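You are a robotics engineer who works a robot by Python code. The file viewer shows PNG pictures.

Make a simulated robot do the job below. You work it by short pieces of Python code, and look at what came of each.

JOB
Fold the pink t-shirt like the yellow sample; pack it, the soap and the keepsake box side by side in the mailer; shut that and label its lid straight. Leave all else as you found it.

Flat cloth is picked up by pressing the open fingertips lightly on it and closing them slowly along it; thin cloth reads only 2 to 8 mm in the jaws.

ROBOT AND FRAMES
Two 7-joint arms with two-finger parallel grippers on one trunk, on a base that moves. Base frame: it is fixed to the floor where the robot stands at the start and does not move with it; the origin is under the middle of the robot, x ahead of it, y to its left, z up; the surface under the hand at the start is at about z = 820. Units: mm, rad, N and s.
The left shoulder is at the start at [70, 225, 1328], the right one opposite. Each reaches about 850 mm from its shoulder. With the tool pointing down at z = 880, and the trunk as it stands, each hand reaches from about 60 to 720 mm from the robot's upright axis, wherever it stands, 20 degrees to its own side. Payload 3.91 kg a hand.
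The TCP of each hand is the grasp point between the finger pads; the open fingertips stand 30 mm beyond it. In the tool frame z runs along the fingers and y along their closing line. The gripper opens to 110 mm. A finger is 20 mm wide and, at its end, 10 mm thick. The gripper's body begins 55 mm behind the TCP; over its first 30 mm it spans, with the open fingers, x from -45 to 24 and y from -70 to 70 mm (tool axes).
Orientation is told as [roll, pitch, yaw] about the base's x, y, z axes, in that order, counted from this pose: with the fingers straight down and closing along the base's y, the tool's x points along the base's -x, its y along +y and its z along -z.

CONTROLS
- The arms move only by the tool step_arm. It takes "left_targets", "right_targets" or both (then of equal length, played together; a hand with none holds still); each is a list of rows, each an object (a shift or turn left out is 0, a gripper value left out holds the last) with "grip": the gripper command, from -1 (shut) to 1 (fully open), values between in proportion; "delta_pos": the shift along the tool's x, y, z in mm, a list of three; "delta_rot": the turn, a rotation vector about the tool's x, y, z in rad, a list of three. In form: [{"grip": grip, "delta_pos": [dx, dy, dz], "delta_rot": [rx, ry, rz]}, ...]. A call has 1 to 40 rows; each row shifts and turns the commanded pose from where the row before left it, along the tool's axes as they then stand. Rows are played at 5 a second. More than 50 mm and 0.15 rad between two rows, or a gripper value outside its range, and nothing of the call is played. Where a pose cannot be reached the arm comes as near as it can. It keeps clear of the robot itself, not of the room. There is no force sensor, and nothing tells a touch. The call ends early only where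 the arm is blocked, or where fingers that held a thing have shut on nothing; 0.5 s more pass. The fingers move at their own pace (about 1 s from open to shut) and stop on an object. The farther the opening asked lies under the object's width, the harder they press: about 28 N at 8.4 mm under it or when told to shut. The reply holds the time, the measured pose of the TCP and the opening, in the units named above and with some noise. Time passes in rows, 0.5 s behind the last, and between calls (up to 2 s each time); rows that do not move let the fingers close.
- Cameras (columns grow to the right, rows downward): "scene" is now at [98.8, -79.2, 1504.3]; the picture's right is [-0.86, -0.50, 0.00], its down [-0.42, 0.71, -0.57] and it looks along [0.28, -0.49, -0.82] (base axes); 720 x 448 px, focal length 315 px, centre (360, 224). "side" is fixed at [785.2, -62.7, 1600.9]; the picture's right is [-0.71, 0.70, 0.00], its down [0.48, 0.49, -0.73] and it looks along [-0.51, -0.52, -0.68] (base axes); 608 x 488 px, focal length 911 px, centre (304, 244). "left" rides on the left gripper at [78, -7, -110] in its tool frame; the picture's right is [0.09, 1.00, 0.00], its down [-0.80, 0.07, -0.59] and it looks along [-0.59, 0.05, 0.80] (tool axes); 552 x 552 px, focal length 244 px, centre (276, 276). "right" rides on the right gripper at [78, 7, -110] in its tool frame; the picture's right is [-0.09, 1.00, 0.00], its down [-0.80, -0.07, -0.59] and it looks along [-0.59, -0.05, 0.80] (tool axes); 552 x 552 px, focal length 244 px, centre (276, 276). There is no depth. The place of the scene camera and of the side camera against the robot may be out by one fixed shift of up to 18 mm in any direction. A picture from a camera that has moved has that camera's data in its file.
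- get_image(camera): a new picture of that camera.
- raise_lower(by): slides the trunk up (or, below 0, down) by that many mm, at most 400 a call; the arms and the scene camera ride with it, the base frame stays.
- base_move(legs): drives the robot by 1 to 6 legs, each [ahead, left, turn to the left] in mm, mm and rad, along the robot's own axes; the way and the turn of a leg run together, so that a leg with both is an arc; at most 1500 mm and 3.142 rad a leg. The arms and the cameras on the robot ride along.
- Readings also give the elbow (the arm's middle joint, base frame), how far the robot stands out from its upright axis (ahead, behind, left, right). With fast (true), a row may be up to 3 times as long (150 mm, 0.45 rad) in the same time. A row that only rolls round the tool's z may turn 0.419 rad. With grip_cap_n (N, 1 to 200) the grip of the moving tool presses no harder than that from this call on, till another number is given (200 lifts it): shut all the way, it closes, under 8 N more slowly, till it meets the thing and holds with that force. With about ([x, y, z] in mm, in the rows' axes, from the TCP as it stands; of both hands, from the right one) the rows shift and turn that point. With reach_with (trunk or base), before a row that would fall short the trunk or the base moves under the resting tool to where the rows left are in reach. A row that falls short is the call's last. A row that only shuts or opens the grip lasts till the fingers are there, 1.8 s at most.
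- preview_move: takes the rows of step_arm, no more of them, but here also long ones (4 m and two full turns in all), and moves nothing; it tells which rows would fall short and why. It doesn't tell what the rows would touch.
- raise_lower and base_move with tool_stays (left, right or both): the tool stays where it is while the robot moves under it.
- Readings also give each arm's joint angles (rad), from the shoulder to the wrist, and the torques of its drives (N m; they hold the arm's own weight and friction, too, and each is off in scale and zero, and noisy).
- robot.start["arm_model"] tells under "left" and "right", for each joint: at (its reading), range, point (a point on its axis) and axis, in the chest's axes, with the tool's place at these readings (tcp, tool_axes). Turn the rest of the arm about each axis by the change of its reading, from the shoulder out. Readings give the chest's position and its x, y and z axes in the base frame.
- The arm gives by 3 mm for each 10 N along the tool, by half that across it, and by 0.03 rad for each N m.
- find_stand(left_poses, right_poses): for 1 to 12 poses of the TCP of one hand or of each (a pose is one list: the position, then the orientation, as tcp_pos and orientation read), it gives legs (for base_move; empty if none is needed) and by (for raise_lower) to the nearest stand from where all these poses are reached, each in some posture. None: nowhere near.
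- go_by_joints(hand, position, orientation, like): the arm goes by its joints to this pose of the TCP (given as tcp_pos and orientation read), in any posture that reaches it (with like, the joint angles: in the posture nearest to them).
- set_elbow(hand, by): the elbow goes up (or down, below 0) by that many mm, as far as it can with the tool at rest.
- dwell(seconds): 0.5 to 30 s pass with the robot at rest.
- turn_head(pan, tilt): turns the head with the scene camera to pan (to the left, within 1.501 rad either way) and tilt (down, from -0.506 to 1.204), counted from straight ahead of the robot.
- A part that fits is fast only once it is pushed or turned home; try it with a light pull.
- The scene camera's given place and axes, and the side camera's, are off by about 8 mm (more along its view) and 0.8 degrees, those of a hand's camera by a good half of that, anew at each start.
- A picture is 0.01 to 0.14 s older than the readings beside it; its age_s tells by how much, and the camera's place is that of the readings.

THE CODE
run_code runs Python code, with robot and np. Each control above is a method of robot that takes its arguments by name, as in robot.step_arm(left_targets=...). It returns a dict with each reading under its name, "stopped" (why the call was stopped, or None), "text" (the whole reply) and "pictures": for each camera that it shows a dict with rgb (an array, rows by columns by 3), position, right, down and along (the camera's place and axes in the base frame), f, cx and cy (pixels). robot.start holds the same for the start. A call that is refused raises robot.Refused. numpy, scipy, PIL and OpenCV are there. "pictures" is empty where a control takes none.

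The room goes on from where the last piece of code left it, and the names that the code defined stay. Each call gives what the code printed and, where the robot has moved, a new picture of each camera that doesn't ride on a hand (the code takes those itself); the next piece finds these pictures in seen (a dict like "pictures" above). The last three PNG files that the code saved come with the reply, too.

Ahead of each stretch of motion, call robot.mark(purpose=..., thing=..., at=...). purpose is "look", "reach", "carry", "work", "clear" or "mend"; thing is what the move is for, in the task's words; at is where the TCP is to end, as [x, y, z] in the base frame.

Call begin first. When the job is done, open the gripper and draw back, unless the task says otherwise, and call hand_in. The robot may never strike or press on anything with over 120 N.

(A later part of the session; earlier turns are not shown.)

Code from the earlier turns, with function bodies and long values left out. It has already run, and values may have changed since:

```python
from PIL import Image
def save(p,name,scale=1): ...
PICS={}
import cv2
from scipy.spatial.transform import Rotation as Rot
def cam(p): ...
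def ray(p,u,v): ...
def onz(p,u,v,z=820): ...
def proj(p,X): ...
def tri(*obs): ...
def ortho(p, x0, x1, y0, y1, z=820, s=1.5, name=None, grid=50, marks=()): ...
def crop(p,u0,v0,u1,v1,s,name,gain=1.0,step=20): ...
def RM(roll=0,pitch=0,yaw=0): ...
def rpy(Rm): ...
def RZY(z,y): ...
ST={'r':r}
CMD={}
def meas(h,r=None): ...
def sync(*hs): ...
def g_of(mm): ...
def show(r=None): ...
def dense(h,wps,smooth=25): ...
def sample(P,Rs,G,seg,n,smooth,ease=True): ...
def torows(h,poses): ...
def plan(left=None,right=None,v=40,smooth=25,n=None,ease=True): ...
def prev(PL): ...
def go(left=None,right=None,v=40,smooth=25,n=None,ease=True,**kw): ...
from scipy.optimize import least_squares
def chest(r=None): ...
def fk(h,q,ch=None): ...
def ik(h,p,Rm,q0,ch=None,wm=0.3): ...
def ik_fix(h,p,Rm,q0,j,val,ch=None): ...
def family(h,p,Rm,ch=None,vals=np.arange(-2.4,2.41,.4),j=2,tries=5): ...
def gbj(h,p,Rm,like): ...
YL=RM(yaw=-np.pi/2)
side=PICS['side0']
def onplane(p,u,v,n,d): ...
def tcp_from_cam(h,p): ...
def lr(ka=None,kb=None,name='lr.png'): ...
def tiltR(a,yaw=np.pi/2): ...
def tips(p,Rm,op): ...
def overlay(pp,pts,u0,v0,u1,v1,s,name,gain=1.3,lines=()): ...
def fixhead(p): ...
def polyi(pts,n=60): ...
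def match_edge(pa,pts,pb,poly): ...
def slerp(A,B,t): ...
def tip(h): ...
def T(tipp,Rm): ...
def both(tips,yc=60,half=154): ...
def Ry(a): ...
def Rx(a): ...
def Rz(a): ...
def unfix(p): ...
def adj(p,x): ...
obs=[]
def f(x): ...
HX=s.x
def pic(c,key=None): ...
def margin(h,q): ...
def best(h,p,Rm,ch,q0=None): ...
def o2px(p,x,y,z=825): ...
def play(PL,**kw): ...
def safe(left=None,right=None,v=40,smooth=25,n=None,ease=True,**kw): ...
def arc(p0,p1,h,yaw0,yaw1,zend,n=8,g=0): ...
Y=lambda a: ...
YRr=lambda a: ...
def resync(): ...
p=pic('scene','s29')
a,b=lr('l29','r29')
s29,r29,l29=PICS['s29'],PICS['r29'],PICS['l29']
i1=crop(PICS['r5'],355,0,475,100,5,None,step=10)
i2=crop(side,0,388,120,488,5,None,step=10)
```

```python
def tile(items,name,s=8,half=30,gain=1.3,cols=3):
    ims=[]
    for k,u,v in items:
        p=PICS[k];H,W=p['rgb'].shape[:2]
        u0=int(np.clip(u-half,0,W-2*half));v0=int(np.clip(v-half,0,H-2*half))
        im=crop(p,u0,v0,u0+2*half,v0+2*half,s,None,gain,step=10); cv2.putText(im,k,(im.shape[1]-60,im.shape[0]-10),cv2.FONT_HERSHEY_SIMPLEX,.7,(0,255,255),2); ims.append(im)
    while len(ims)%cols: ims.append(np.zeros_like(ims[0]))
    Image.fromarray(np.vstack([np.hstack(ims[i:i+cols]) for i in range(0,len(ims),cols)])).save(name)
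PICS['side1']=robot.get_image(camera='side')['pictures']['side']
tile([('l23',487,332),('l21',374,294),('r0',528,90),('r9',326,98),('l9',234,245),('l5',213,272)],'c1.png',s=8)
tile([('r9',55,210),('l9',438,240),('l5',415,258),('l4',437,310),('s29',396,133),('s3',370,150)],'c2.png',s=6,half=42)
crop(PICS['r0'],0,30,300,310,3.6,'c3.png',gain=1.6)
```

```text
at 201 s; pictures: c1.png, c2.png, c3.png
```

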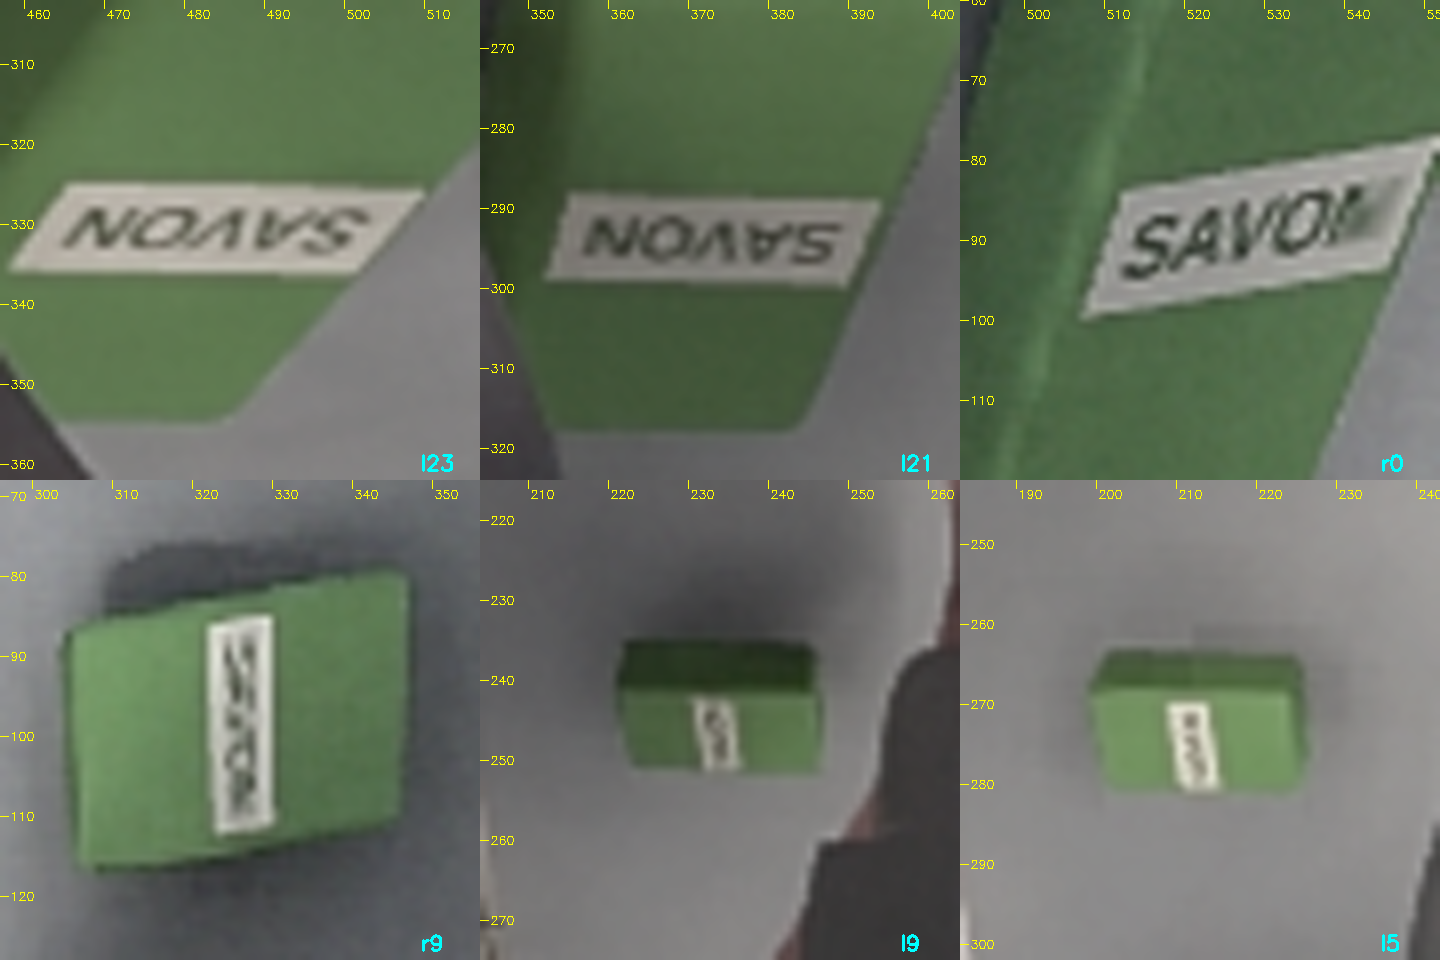

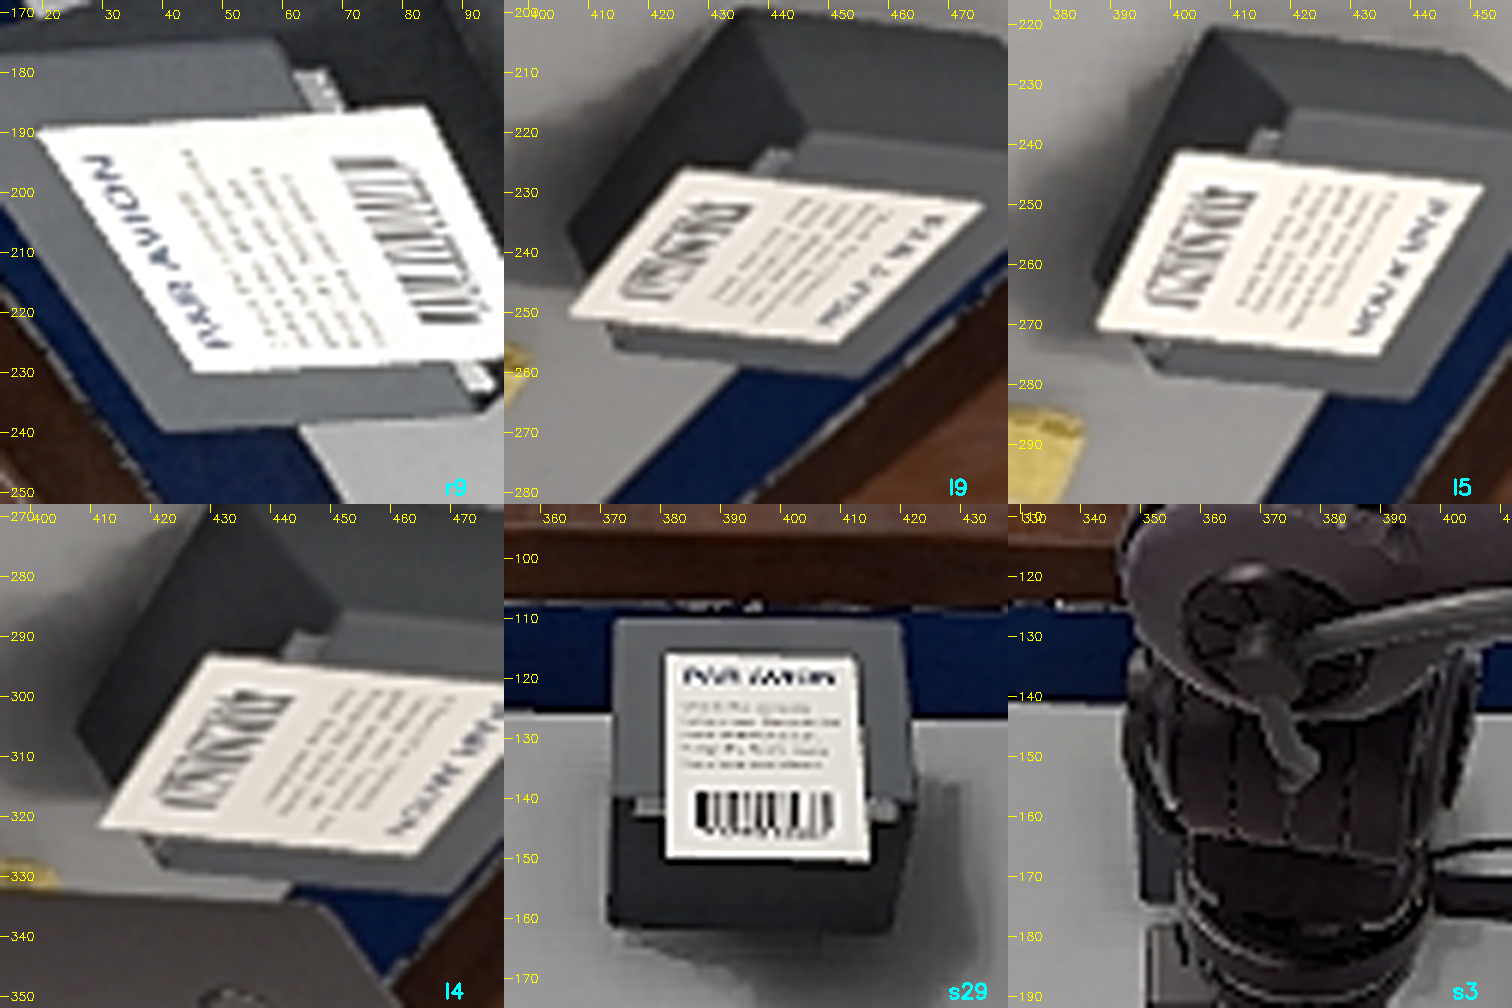

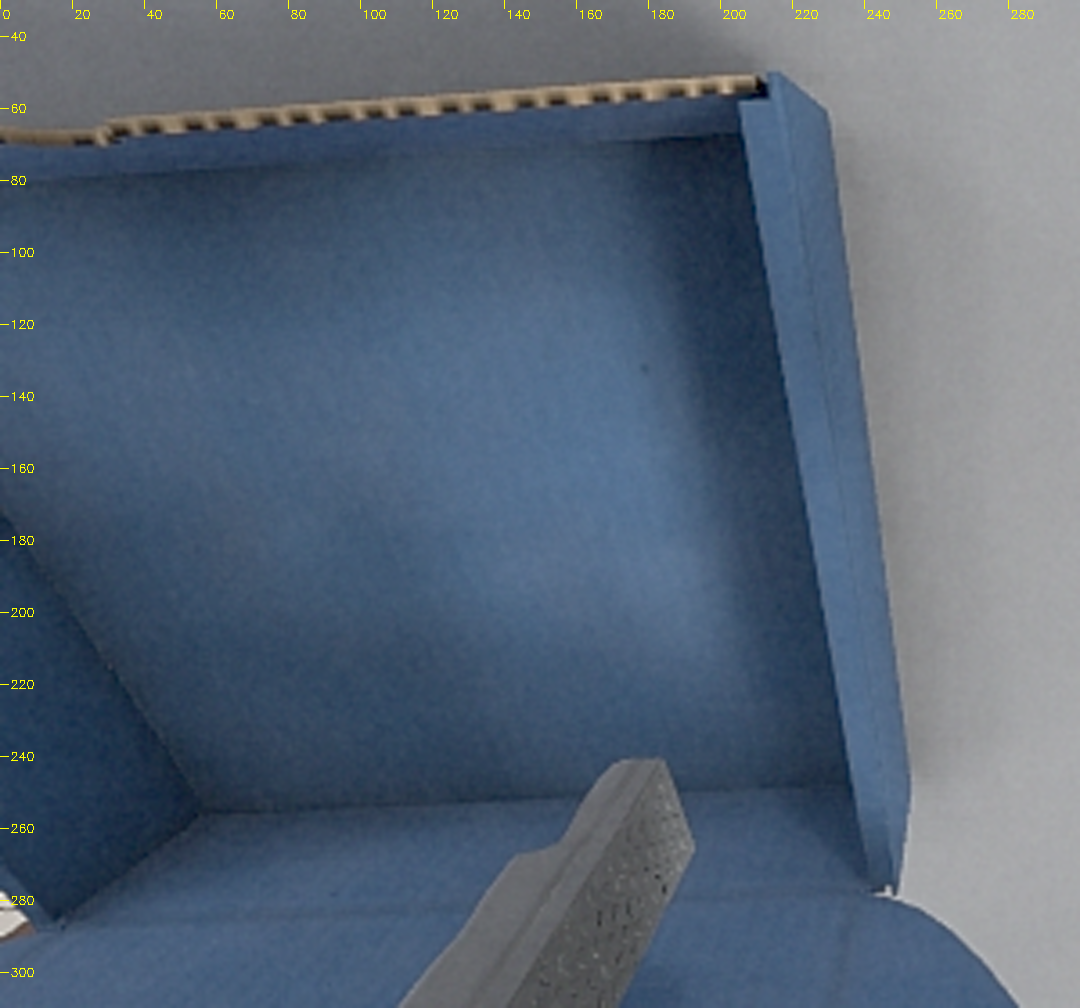

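```python
F={
'sA':{'s29':(495,348.7),'r29':(305.5,279),'r5':(414,26),'l23':(510.3,325.7),'l21':(394.3,289),'r0':(507,100),'r9':(321.8,85.8),'l5':(216.7,280.8)},
'sB':{'s29':(496.3,356.7),'r29':(309.3,285.3),'r5':(428.3,23.8),'l23':(501.5,336.2),'l21':(389.8,299.9),'r0':(512,84),'r9':(330,84.8),'l5':(211.3,280.7)},
'sC':{'s29':(475.7,357.7),'r29':(286.5,296.2),'r5':(414.6,72.8),'l23':(457.8,335.8),'l21':(352,299),'r9':(330.2,110.8),'l5':(209.7,269.8)},
'sD':{'s29':(474,349.5),'r29':(281.7,289.8),'r5':(402,75),'l23':(465.2,324.9),'l21':(355.2,288),'r0':(545.5,93.5),'r9':(322.8,112.3),'l5':(215,269.9)},
'NL':{'r9':(99,227.3),'l9':(425.3,226),'l5':(401.2,241),'l4':(429.3,293),'s29':(381,150),'s2':(356,166),'l1':(455.3,333.5),'r1':(60.5,269.5)},
'NR':{'r9':(83.8,185.5),'l9':(406.7,250.7),'l5':(387.5,270.7),'l4':(411.3,321.8),'s29':(415,150.6),'s2':(385.3,166.2),'r1':(6,193)},
'FL':{'r9':(45.3,230),'l9':(476.3,232),'l5':(452.3,247),'s29':(381,116),'s2':(357.4,135),'l1':(533.3,340.3)},
'FR':{'r9':(18.7,189.5),'l9':(451.5,255.3),'l5':(435,275),'l4':(464.3,326.5),'s29':(412.4,116.4),'s2':(385,135.5),'l1':(496.8,372)},
'mTFL':{'r0':(216,50),'side0':(437,313),'s3':(601.5,358.5)},
'mBFL':{'r0':(230.5,61),'side0':(429.5,358.5),'s3':(577,366)},
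'mBBL':{'r0':(253,246),'side0':(290.5,467),'s3':(547.5,270)},
'mTBL':{'r0':(249,277),'side0':(289.5,422),'s3':(566,256)},
'kX':{'s29':(664,185.8),'side0':(12,456),'s3':(601.3,196.7)},
'kNL':{'s29':(651,193),'side0':(50.5,467),'s3':(589.5,203.5)},
}
RAW={}
def raw(k):
    p=PICS[k]
    if k[0]=='s' and k[1].isdigit():
        o,r_,d,a,f,cx,cy=cam(p); M=np.stack([r_,d,a],1)@Rot.from_rotvec(HX[3:]).as_matrix().T
        q=dict(p); q['position']=o-M@HX[:3]; q['right'],q['down'],q['along']=M.T; return q
    return p
for k in PICS: RAW[k]=raw(k)
def cid(k): return 3 if k.startswith('side') else {'l':0,'r':1,'s':2}[k[0]]
def toolcam(sg):
    a=np.array([-0.59,0.05*sg,0.80]); p=RAW['l0'] if sg>0 else RAW['r0']; h='left' if sg>0 else 'right'
    Rm=RM(*robot.start[h+'_orientation'])
    return dict(position=np.array([78,-7*sg,-110.]),right=Rm.T@p['right'],down=Rm.T@p['down'],along=Rm.T@p['along'],f=p['f'],cx=276,cy=276)
TC=[toolcam(1),toolcam(-1)]
fing=[(1,(10,-30.45,30),(221.5,238)),(1,(10,30.45,30),(320,229)),(1,(10,-22.1,30),(234.7,236.7)),(1,(10,22.1,30),(306,230)),(1,(10,-55.1,30),(184,241)),(1,(-10,-55.1,30),(192.5,266)),(1,(10,55.1,30),(359,225.5)),
      (0,(10,-22.95,30),(238.7,234.3)),(0,(10,22.95,30),(313.3,238.8)),(0,(10,-55.1,30),(186.5,230.5)),(0,(10,55.1,30),(364,243))]
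hobs=[(k,X,uv) for k,(p,X,uv) in zip(['s6']*4+['s3']*2,obs[:6])]
names=list(F); X0=[tri(*[(PICS[k],*uv) for k,uv in F[n].items()])[0] for n in names]
def res(z,det=False):
    E=z[:24].reshape(4,6);Xs=z[24:].reshape(-1,3);out=[];D=[]
    for n,X in zip(names,Xs):
        for k,uv in F[n].items():
            e=proj(adj(RAW[k],E[cid(k)]),X)-uv; out.append(e); D.append((n,k,e.round(1).tolist()))
    for c,X,uv in fing:
        e=proj(adj(TC[c],E[c]),np.array(X,float))-uv; out.append(e*.7); D.append(('fing',c,e.round(1).tolist()))
    for k,X,uv in hobs: out.append(.7*(proj(adj(RAW[k],E[2]),X)-uv))
    for n in('mBFL','mBBL'): out.append([(Xs[names.index(n)][2]-821.5)/1.])
    for c,(st,sr) in enumerate([(3,.006),(3,.006),(9,.012),(9,.012)]): out+= [E[c,:3]/st,E[c,3:]/sr]
    return D if det else np.concatenate(out)
sol=least_squares(res,np.r_[np.zeros(24),np.ravel(X0)],loss='soft_l1')
EE=sol.x[:24].reshape(4,6); print(np.c_[EE[:,:3],EE[:,3:]*1000])
PT=dict(zip(names,sol.x[24:].reshape(-1,3)))
for n in names: print(n,PT[n])
print([d for d in res(sol.x,True) if max(map(abs,d[2]))>1.2])
```

```text
[[ 0.64 -3.82  0.23 -1.78 -2.65  9.  ]
 [ 2.34 -1.32 -0.11  1.46  2.08  4.33]
 [-3.99  4.43 -1.66  0.69 -9.63  6.84]
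 [ 4.83  2.87  5.94 -3.36  1.21 -2.57]]
sA [ 287.63 -155.64  844.39]
sB [ 275.67 -156.1   844.51]
sC [ 273.91 -122.02  844.62]
sD [ 286.04 -121.34  844.46]
NL [702.93  20.21 892.37]
NR [699.19 -56.27 893.37]
FL [816.96  15.84 893.79]
FR [813.49 -60.24 894.03]
mTFL [ 234.77 -414.85  896.63]
mBFL [ 233.87 -415.3   821.45]
mBBL [ 436.71 -423.53  821.21]
mTBL [ 436.57 -424.17  894.71]
kX [ 629.59 -608.34  846.69]
kNL [ 610.08 -572.25  845.61]
[('NL', 'r9', [5.4, -0.9]), ('fing', 0, [1.6, -0.4]), ('fing', 0, [1.4, -0.3])]
at 201 s; pictures: none, as the robot has not moved
```

```python
for k in RAW: PICS[k]=adj(RAW[k],EE[cid(k)])
CI={'left':0,'right':1,'scene':2,'side':3}
def pic(c,key=None):
    p=robot.get_image(camera=c)['pictures'][c]
    if key: RAW[key]=p
    p=adj(p,EE[CI[c]])
    if key: PICS[key]=p
    return p
ortho(PICS['r29'],230,330,-190,-90,844.5,6,'o1.png',grid=10)
i1=ortho(PICS['s29'],580,680,-660,-560,846.5,5,None,grid=10);i2=ortho(PICS['side0'],580,680,-660,-560,846.5,5,None,grid=10)
Image.fromarray(np.hstack([i1,i2])).save('o2.png')
RS=RM(yaw=np.pi+0.047)
PL=plan(left=[((420,110,945),RM(yaw=-1.8),42),((452,60,910),YL,42),((452,60,855),YL,42)],right=[((320,-150,950),RS,66),((281,-139,905),RS,62),((281,-139,856),RS,62)],v=35); prev(PL)
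```

```text
11 rows: right hand would fall short: row 6, 7, 8 (row 6: joint 4, 5 at its end (1 is at the shoulder); short by 16.0 mm and 0.07 rad; another posture of the arm reaches the last pose; with reach_with the robot looks for a place from which the rows are in reach)
at 201 s; pictures: scene, side, o1.png, o2.png
```

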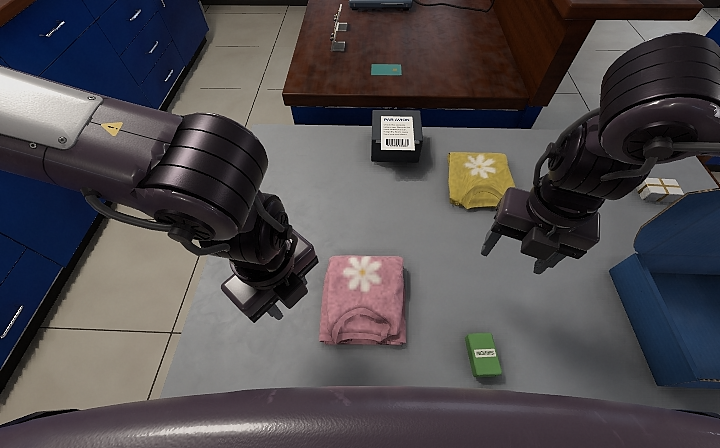

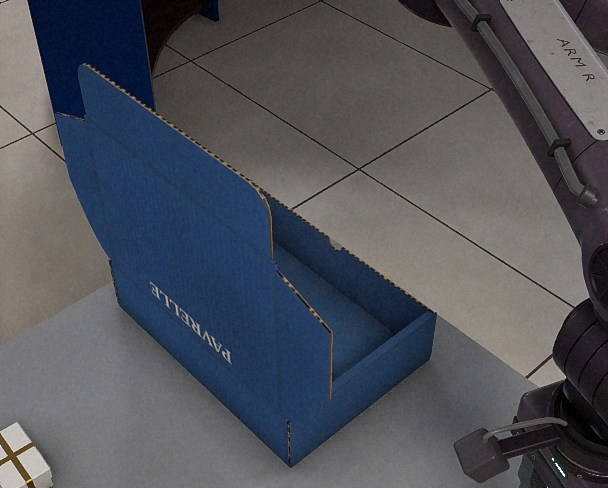

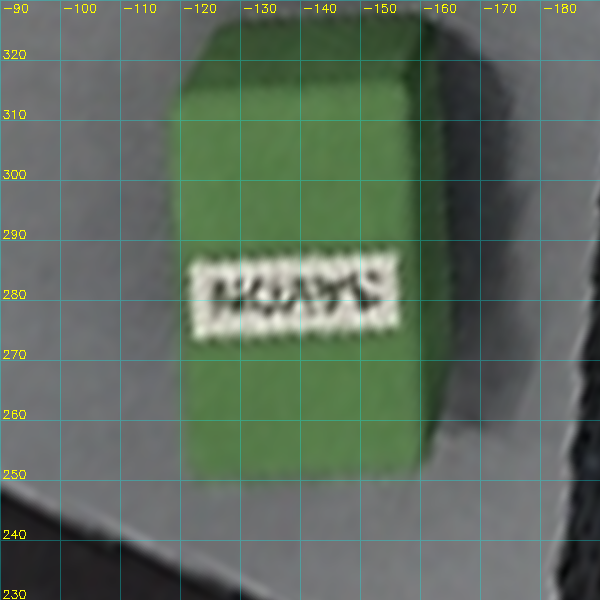

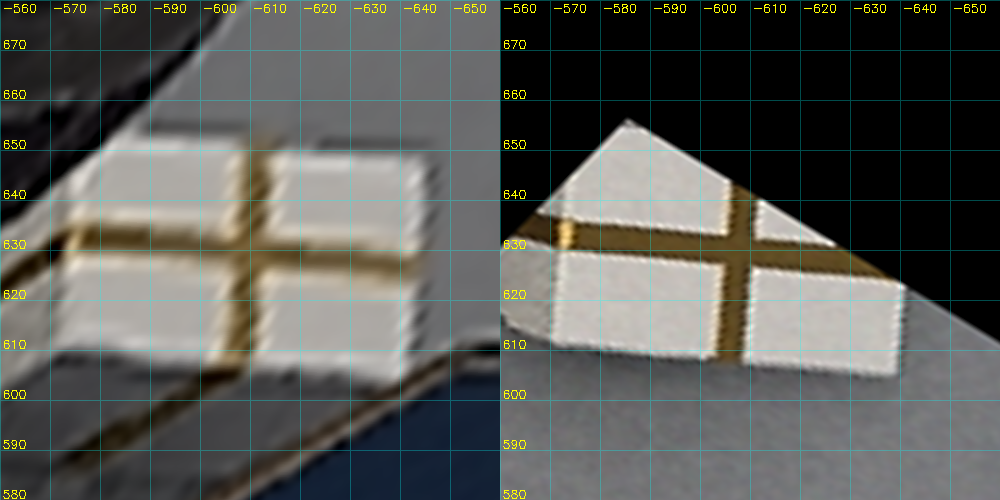

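```python
robot.mark(purpose='reach',thing='pink t-shirt and soap',at=[452,60,855])
r=robot.raise_lower(by=110); ST['r']=r; sync(); show()
PL=plan(left=[((420,100,980),RM(yaw=-1.8),42),((452,60,915),YL,42),((452,60,855),YL,42)],right=[((345,-155,965),RS,66),((283,-139,905),RS,62),((283,-139,857),RS,62)],v=35); rr=prev(PL)
if 'every row' in rr['text']:
    play(PL); show(); a,b=lr('l30','r30')
```

```text
t 203.3 stopped None | base [46.2, 57.9, 0.007] chest z 1339.1
left [ 339.9  175.5 1065.5] [-0.002, -0.002, -2.297] open 39.8 err [0. 0. 0.] elbow [349.0, 439.0, 1444.0] q [2.03, 0.6, -2.05, 2.44, -1.16, 0.09, 1.03]
right [ 399.5 -170.7 1089.1] [0.0, 0.0, 2.742] open 69.4 err [0. 0. 0.] elbow [263.0, -418.0, 1416.1] q [2.11, 1.04, -2.12, 2.33, -1.34, 0.14, 0.05]
11 rows: every row is in reach
t 206.6 stopped None | base [46.2, 57.9, 0.007] chest z 1338.6
left [452.3  59.4 857.9] [-0.002, 0.002, -1.571] open 42.8 err [ 0.3 -0.6  2.9] elbow [412.0, 288.0, 1293.0] q [1.46, 0.07, -2.18, 1.48, -0.94, -0.06, 1.43]
right [ 283.5 -137.9  858.3] [0.002, 0.005, -3.096] open 62.6 err [0.5 1.1 1.3] elbow [299.0, -393.9, 1268.0] q [1.26, 0.91, -2.2, 2.18, -0.89, -0.64, -0.51]
at 207 s; pictures: scene, side, lr.png
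```

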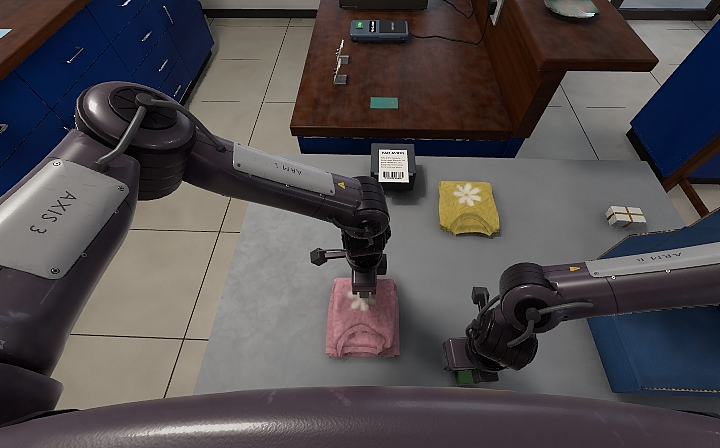

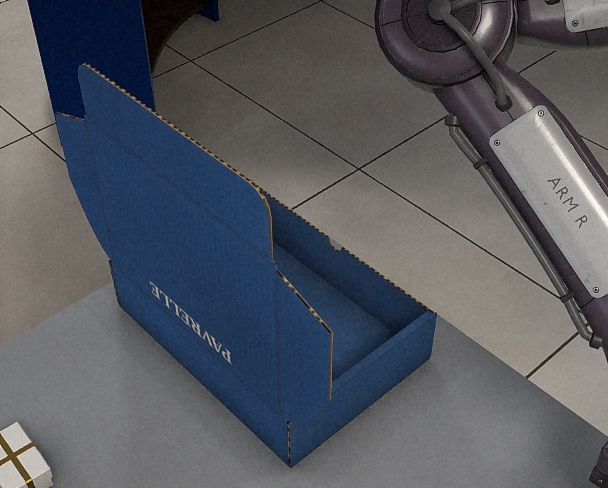

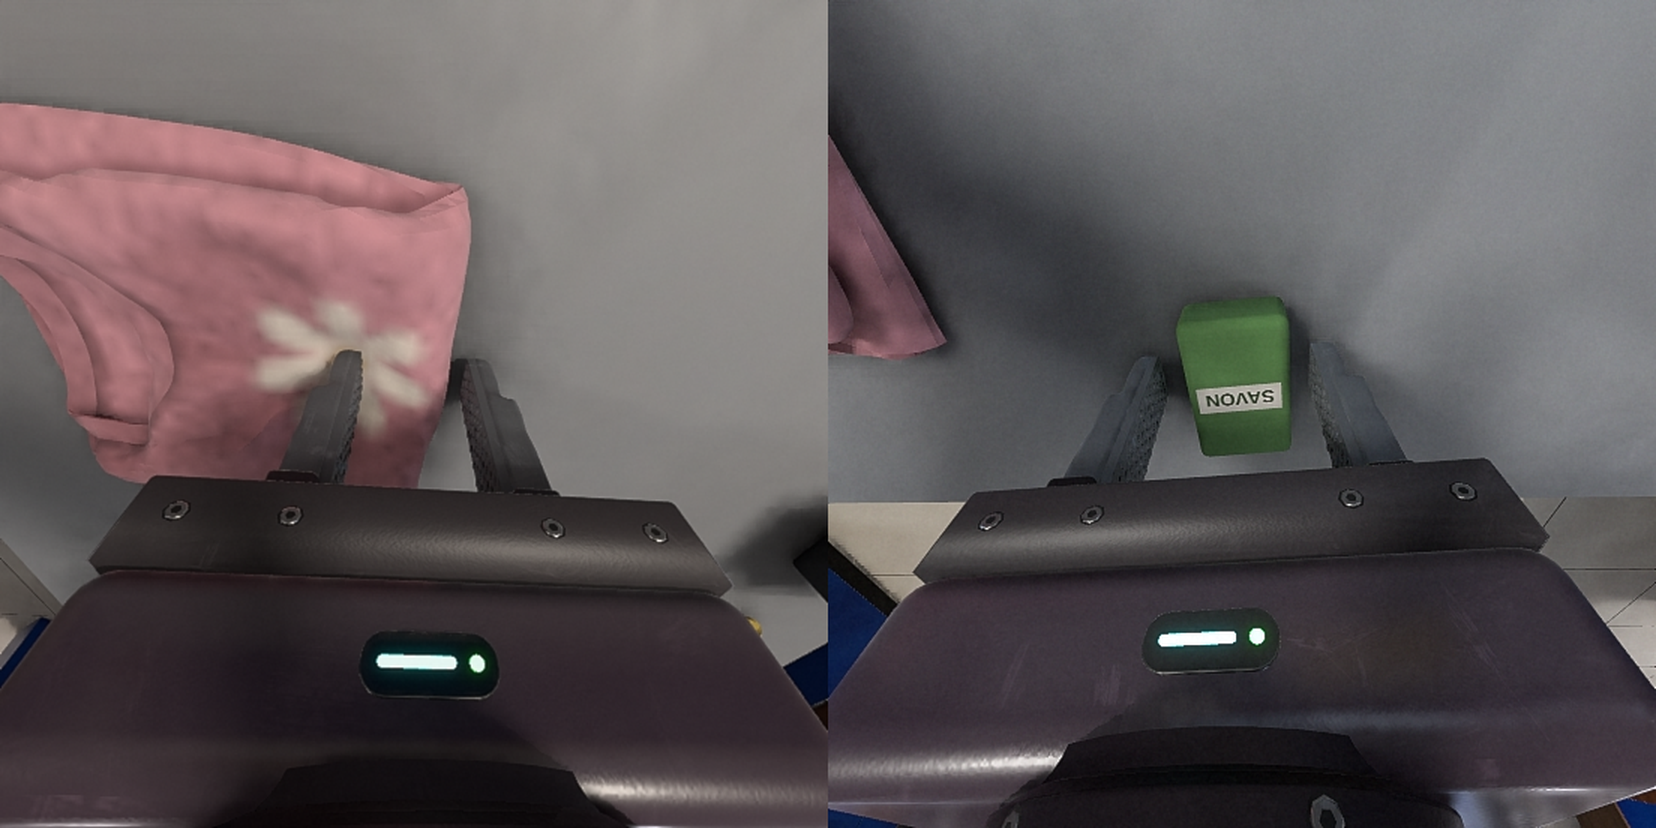

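```python
for h in('left','right'): CMD[h]=(CMD[h][0]+[0,0,1.2],CMD[h][1])
go(left=[(None,None,0)],n=5,ease=False)
go(right=[((283,-139.5,857),RS,0)],n=1,grip_cap_n=12)
a,b=lr()
```

```text
t 209.3 stopped None | base [46.2, 57.9, 0.007] chest z 1338.5
left [451.6  58.6 858.1] [0.003, -0.004, -1.571] open 5.8 err [-0.4 -1.4  1.9] elbow [412.0, 289.0, 1293.0] q [1.45, 0.07, -2.18, 1.49, -0.94, -0.07, 1.43]
right [ 283.3 -138.1  858.3] [0.002, 0.005, -3.094] open 62.6 err [0.3 0.9 0.1] elbow [299.0, -393.9, 1268.0] q [1.26, 0.91, -2.2, 2.18, -0.89, -0.64, -0.51]
t 210.6 stopped None | base [46.2, 57.9, 0.007] chest z 1338.6
left [451.5  58.7 858.1] [0.003, -0.004, -1.571] open 5.8 err [-0.5 -1.3  1.9] elbow [412.0, 289.0, 1293.0] q [1.45, 0.07, -2.18, 1.49, -0.94, -0.07, 1.43]
right [ 284.  -138.9  857.1] [0.0, 0.003, -3.094] open 46.2 err [1.  0.6 0.1] elbow [298.0, -395.0, 1268.0] q [1.26, 0.92, -2.2, 2.18, -0.88, -0.63, -0.52]
at 211 s; pictures: scene, side, lr.png
```

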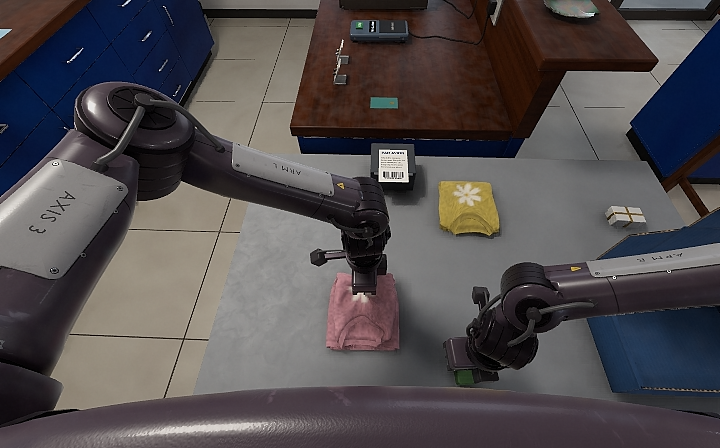

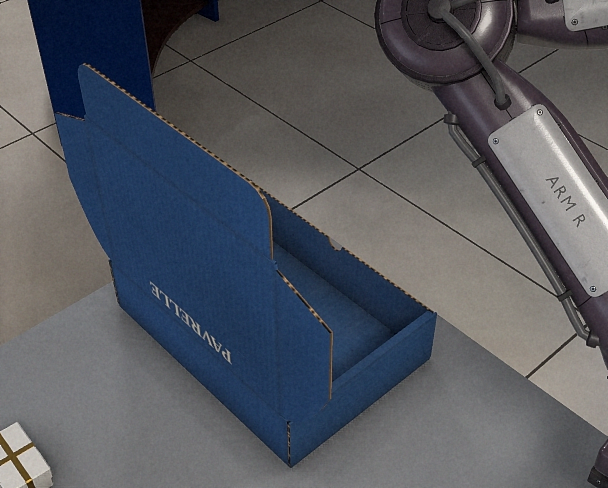

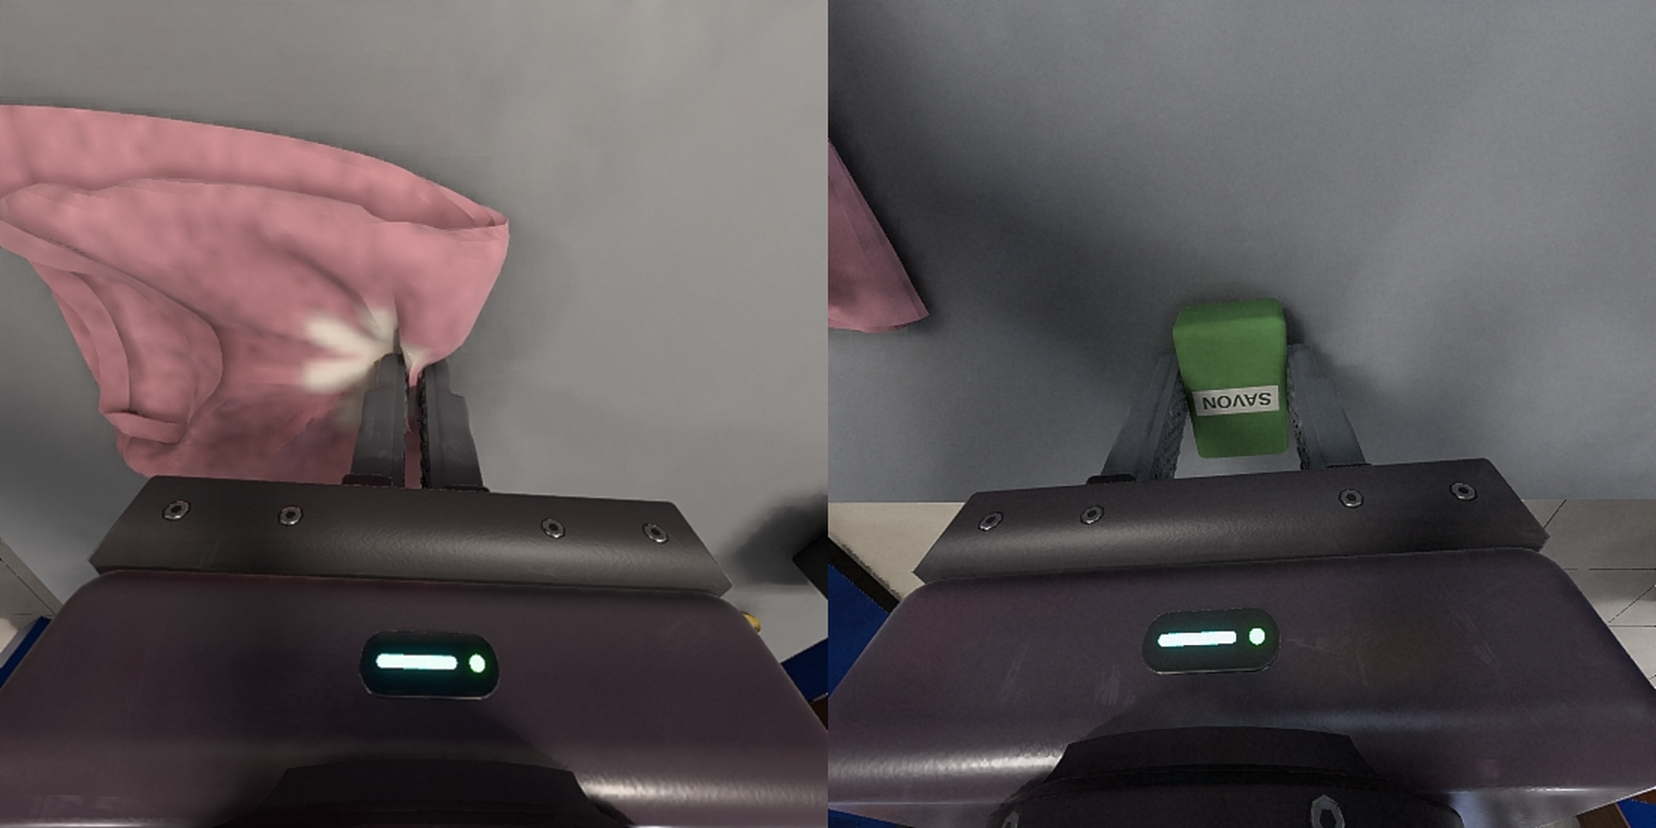

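```python
s13=PICS['s13']
print('NL',onz(s13,168,373,821.5),'FL',onz(s13,254,114,821.5),'FR',onz(s13,668,121,821.5),'front',onz(s13,715,398,821.5))
print('side',onz(PICS['side1'],112,283,821.5),onz(PICS['side1'],0,335,821.5),onz(PICS['side1'],440,314,821.5),onz(PICS['side1'],607,432,821.5))
crop(s13,200,355,360,400,7,'c1.png',gain=1.6,step=10)
crop(PICS['r9'],360,20,470,210,5,'c2.png',gain=1.8,step=10)
for uv in[(386,43),(406,42),(435,62),(443,103),(414,172),(391,194),(364,198)]: print(uv,onz(PICS['r9'],*uv,268))
print(ST['r']['stands out'])
```

```text
NL [211.   393.18 821.5 ] FL [876.06 367.58 821.5 ] FR [ 830.25 -765.71  821.5 ] front [ 172.46 -496.73  821.5 ]
side [ 412.25 -752.14  821.5 ] [ 549.34 -773.65  821.5 ] [ 174.46 -448.81  821.5 ] [ 179.5  -227.39  821.5 ]
(386, 43) [  -2.34 -251.75  268.  ]
(406, 42) [ -64.95 -248.51  268.  ]
(435, 62) [-170.6  -191.29  268.  ]
(443, 103) [-231.59  -75.83  268.  ]
(414, 172) [-186.02  152.21  268.  ]
(391, 194) [-108.87  235.53  268.  ]
(364, 198) [  5.47 242.53 268.  ]
[460.0, 260.0, 300.0, 530.0]
at 211 s; pictures: c1.png, c2.png
```

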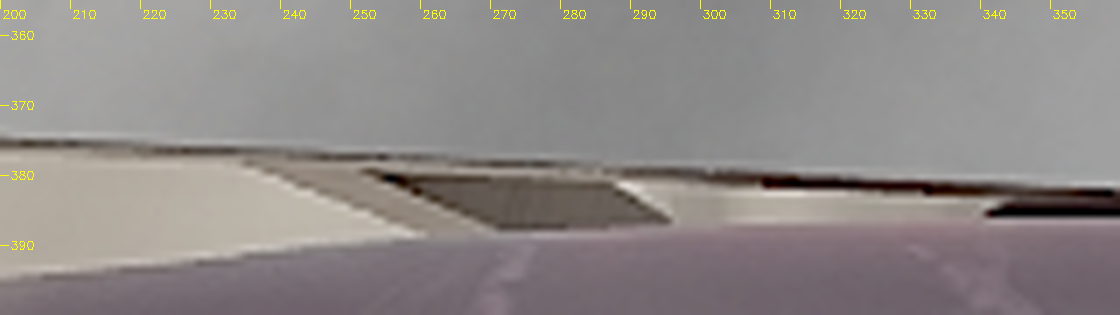

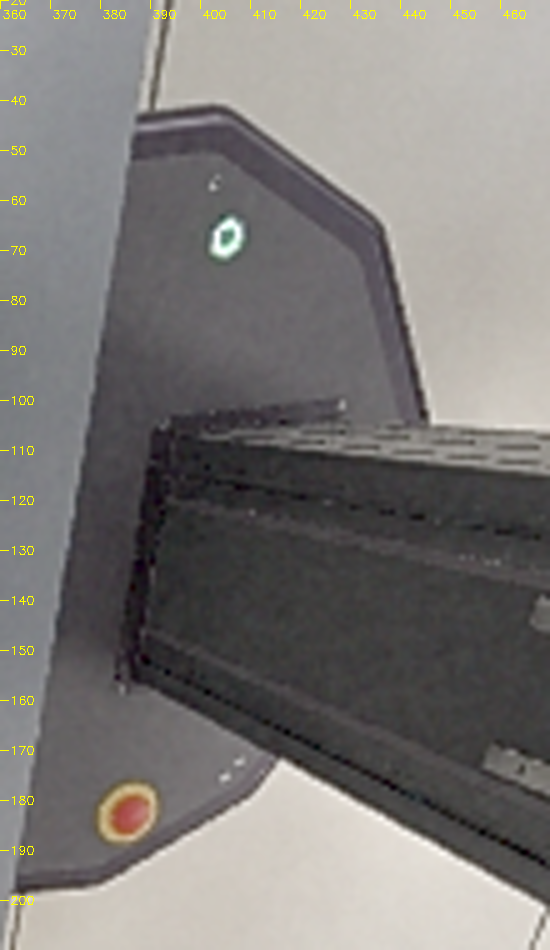

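```python
crop(PICS['s5'],530,150,720,380,5,'c1.png',gain=1.9,step=10)
crop(PICS['side1'],220,170,450,480,3.5,'c2.png',gain=1.9,step=10)
crop(PICS['side1'],40,50,200,320,4,'c3.png',gain=1.9,step=10)
```

```text
at 211 s; pictures: c1.png, c2.png, c3.png
```

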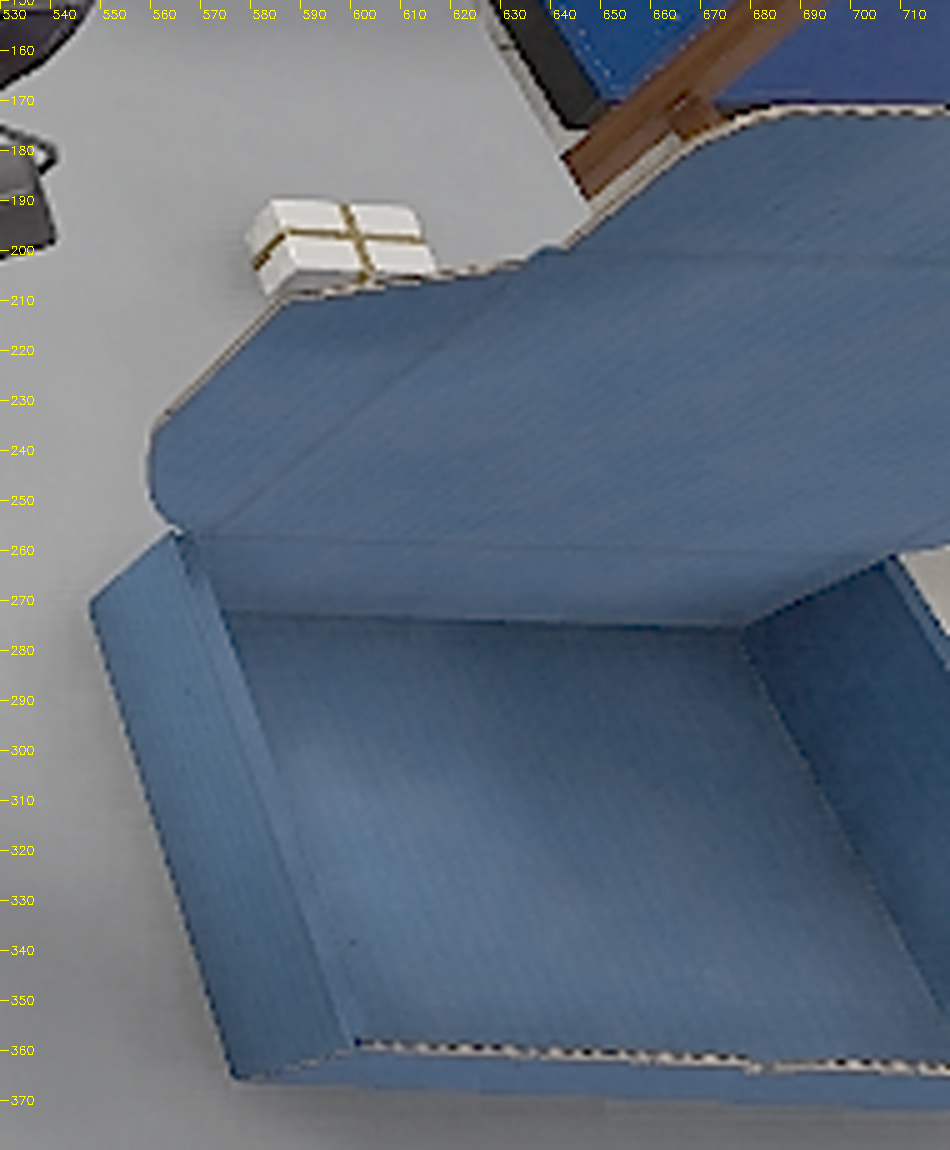

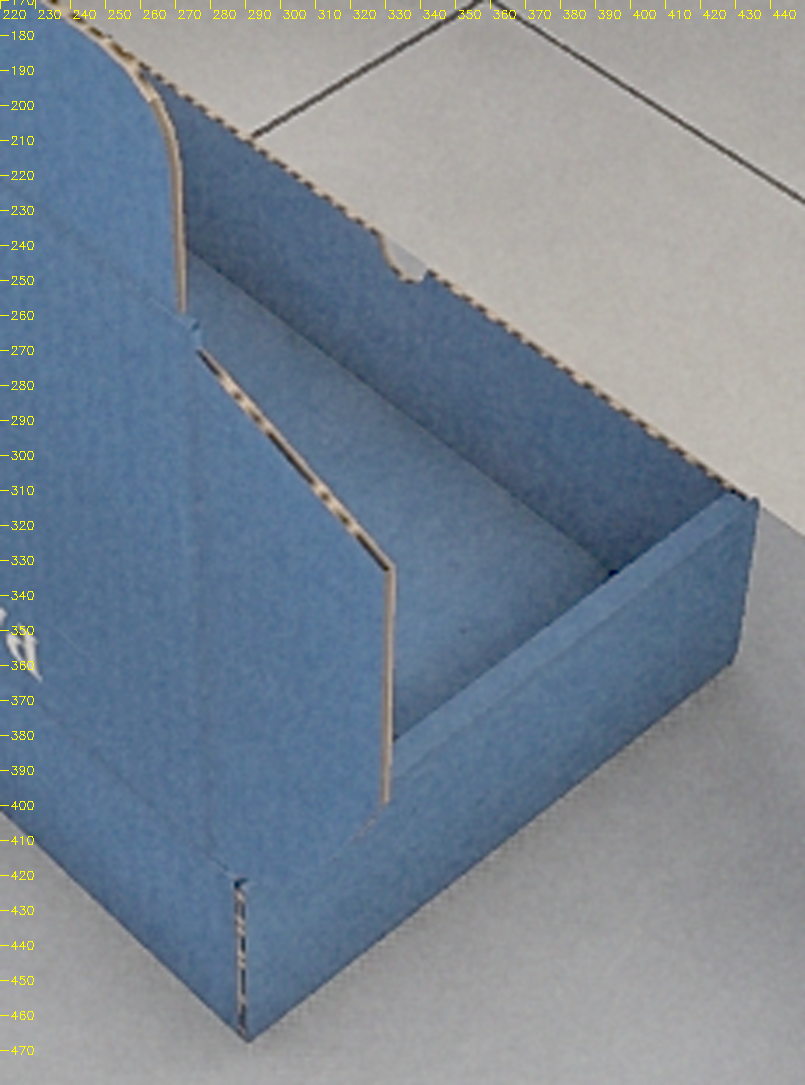

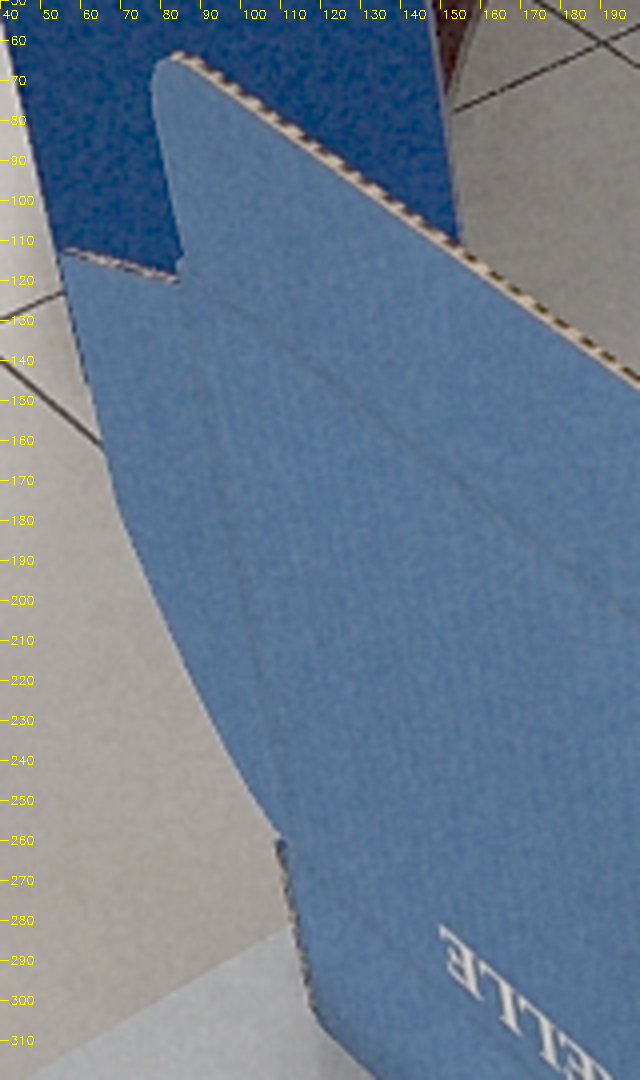

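```python
s5=PICS['s5'];sd=PICS['side1'];r0=PICS['r0']
# box axes: origin = back-left-bottom outer corner; u ahead (+x), w to the left (+y)
BO=np.array([436.7,-423.6,821.5]); BY=-0.042
def tobox(X): return Rz(-BY)@(np.array(X,float)-BO)
def frombox(v): return BO+Rz(BY)@np.array(v,float)
for n,o in dict(flapcorner=((s5,586.5,209),(sd,332,332)),flaplow=((s5,560.5,236),(sd,330.5,399)),lidcorner=((s5,639,199.3),(sd,276,261)),flaproot=((s5,635,202),(sd,277,269)),tuckroot=((s5,643,199.5),(sd,271.5,259)),tucktop=((s5,688,172),(sd,246,180)),innerBR=((s5,679,275.5),(r0,56,256)),topBRin=((s5,707,261),(r0,17,286)),notch=((s5,679,362.5),(sd,342.5,248),(r0,29.5,66)),wallin=((r0,205.5,58),(sd,428.5,310.5))).items():
    X,e=tri(*o); print(n,X,tobox(X),np.round(e,1))
nB=Rz(BY)@np.array([1,0,0.])
for nm,uv in dict(botR=(118,305),topR=(110,260),tuckfar=(84,63),lidfarcorner=(85.5,115),flapfarroot=(84,120),flapfar=(55.5,112.5),creaseTopL=(273,300),creaseBotL=(280,414),creaseBotR=(111,255),creaseTopR=(92,140),curve1=(322,408),curve2=(305,418),curveR1=(70,178),curveR2=(85,215),curveR3=(100,243)).items(): print(nm,tobox(onplane(sd,*uv,nB,nB@BO)))
```

```text
flapcorner [ 439.81 -371.49 1065.47] [  0.92  52.2  243.97] [1.2 1.2]
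flaplow [ 437.97 -372.28  979.21] [ -0.88  51.33 157.71] [0.9 0.9]
lidcorner [ 437.26 -435.94 1094.85] [  1.07 -12.31 273.35] [1.2 1.2]
flaproot [ 437.49 -434.89 1087.25] [  1.26 -11.25 265.75] [0.9 0.9]
tuckroot [ 437.14 -441.71 1094.02] [  1.2  -18.08 272.52] [0.3 0.3]
tucktop [ 439.11 -463.65 1158.07] [  4.09 -39.91 336.57] [3.9 3.9]
innerBR [ 417.02 -701.53  834.62] [  -7.99 -278.51   13.12] [1.3 1.3]
topBRin [ 432.29 -732.47  878.42] [   8.56 -308.78   56.92] [1.6 1.6]
notch [ 229.22 -554.57  890.99] [-201.79 -139.57   69.49] [0.8 0.8 1.4]
wallin [ 238.05 -423.17  896.48] [-198.49   -7.91   74.98] [0.5 0.5]
botR [   0.   -303.17   -9.55]
topR [   0.   -300.48   65.93]
tuckfar [   0.   -273.75  331.53]
lidfarcorner [  -0.   -290.74  266.24]
flapfarroot [   0.   -295.94  257.66]
flapfar [   0.   -355.94  235.  ]
creaseTopL [  0.   -19.39 223.96]
creaseBotL [  0.   -14.17  72.22]
creaseBotR [   0.   -295.64   77.13]
creaseTopR [   0.   -287.39  238.53]
curve1 [ -0.    41.75 137.77]
curve2 [  0.    20.41 101.48]
curveR1 [  -0.   -356.33  149.21]
curveR2 [   0.   -339.13  107.19]
curveR3 [   0.   -316.52   80.63]
at 211 s; pictures: none, as the robot has not moved
```

```python
robot.mark(purpose='carry',thing='pink t-shirt and soap',at=[380,90,1090])
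safe(left=[((440,60,915),YL,0),((400,60,975),YL,0),((375,65,1030),YL,0),((380,90,1090),YL,0)],right=[((283,-139.5,890),RS,0),((300,-150,930),RS,0),((320,-160,955),RS,0),((325,-165,965),RS,0)],v=24)
p=pic('scene'); crop(p,260,200,460,400,5,'c1.png')
a,b=lr()
```

```text
13 rows: every row is in reach
t 214.0 stopped None | base [46.2, 57.9, 0.007] chest z 1339.3
left [ 379.2   89.2 1089.5] [0.005, -0.004, -1.571] open 5.4 err [-0.8 -0.8 -0.5] elbow [386.0, 366.0, 1441.0] q [1.95, 0.34, -1.86, 2.17, -1.24, 0.2, 1.81]
right [ 325.8 -164.6  965.2] [-0.005, 0.002, -3.094] open 41.5 err [0.8 0.4 0.2] elbow [263.0, -428.0, 1328.0] q [1.56, 1.12, -2.06, 2.37, -1.2, -0.36, -0.42]
at 216 s; pictures: scene, side, c1.png, lr.png
```

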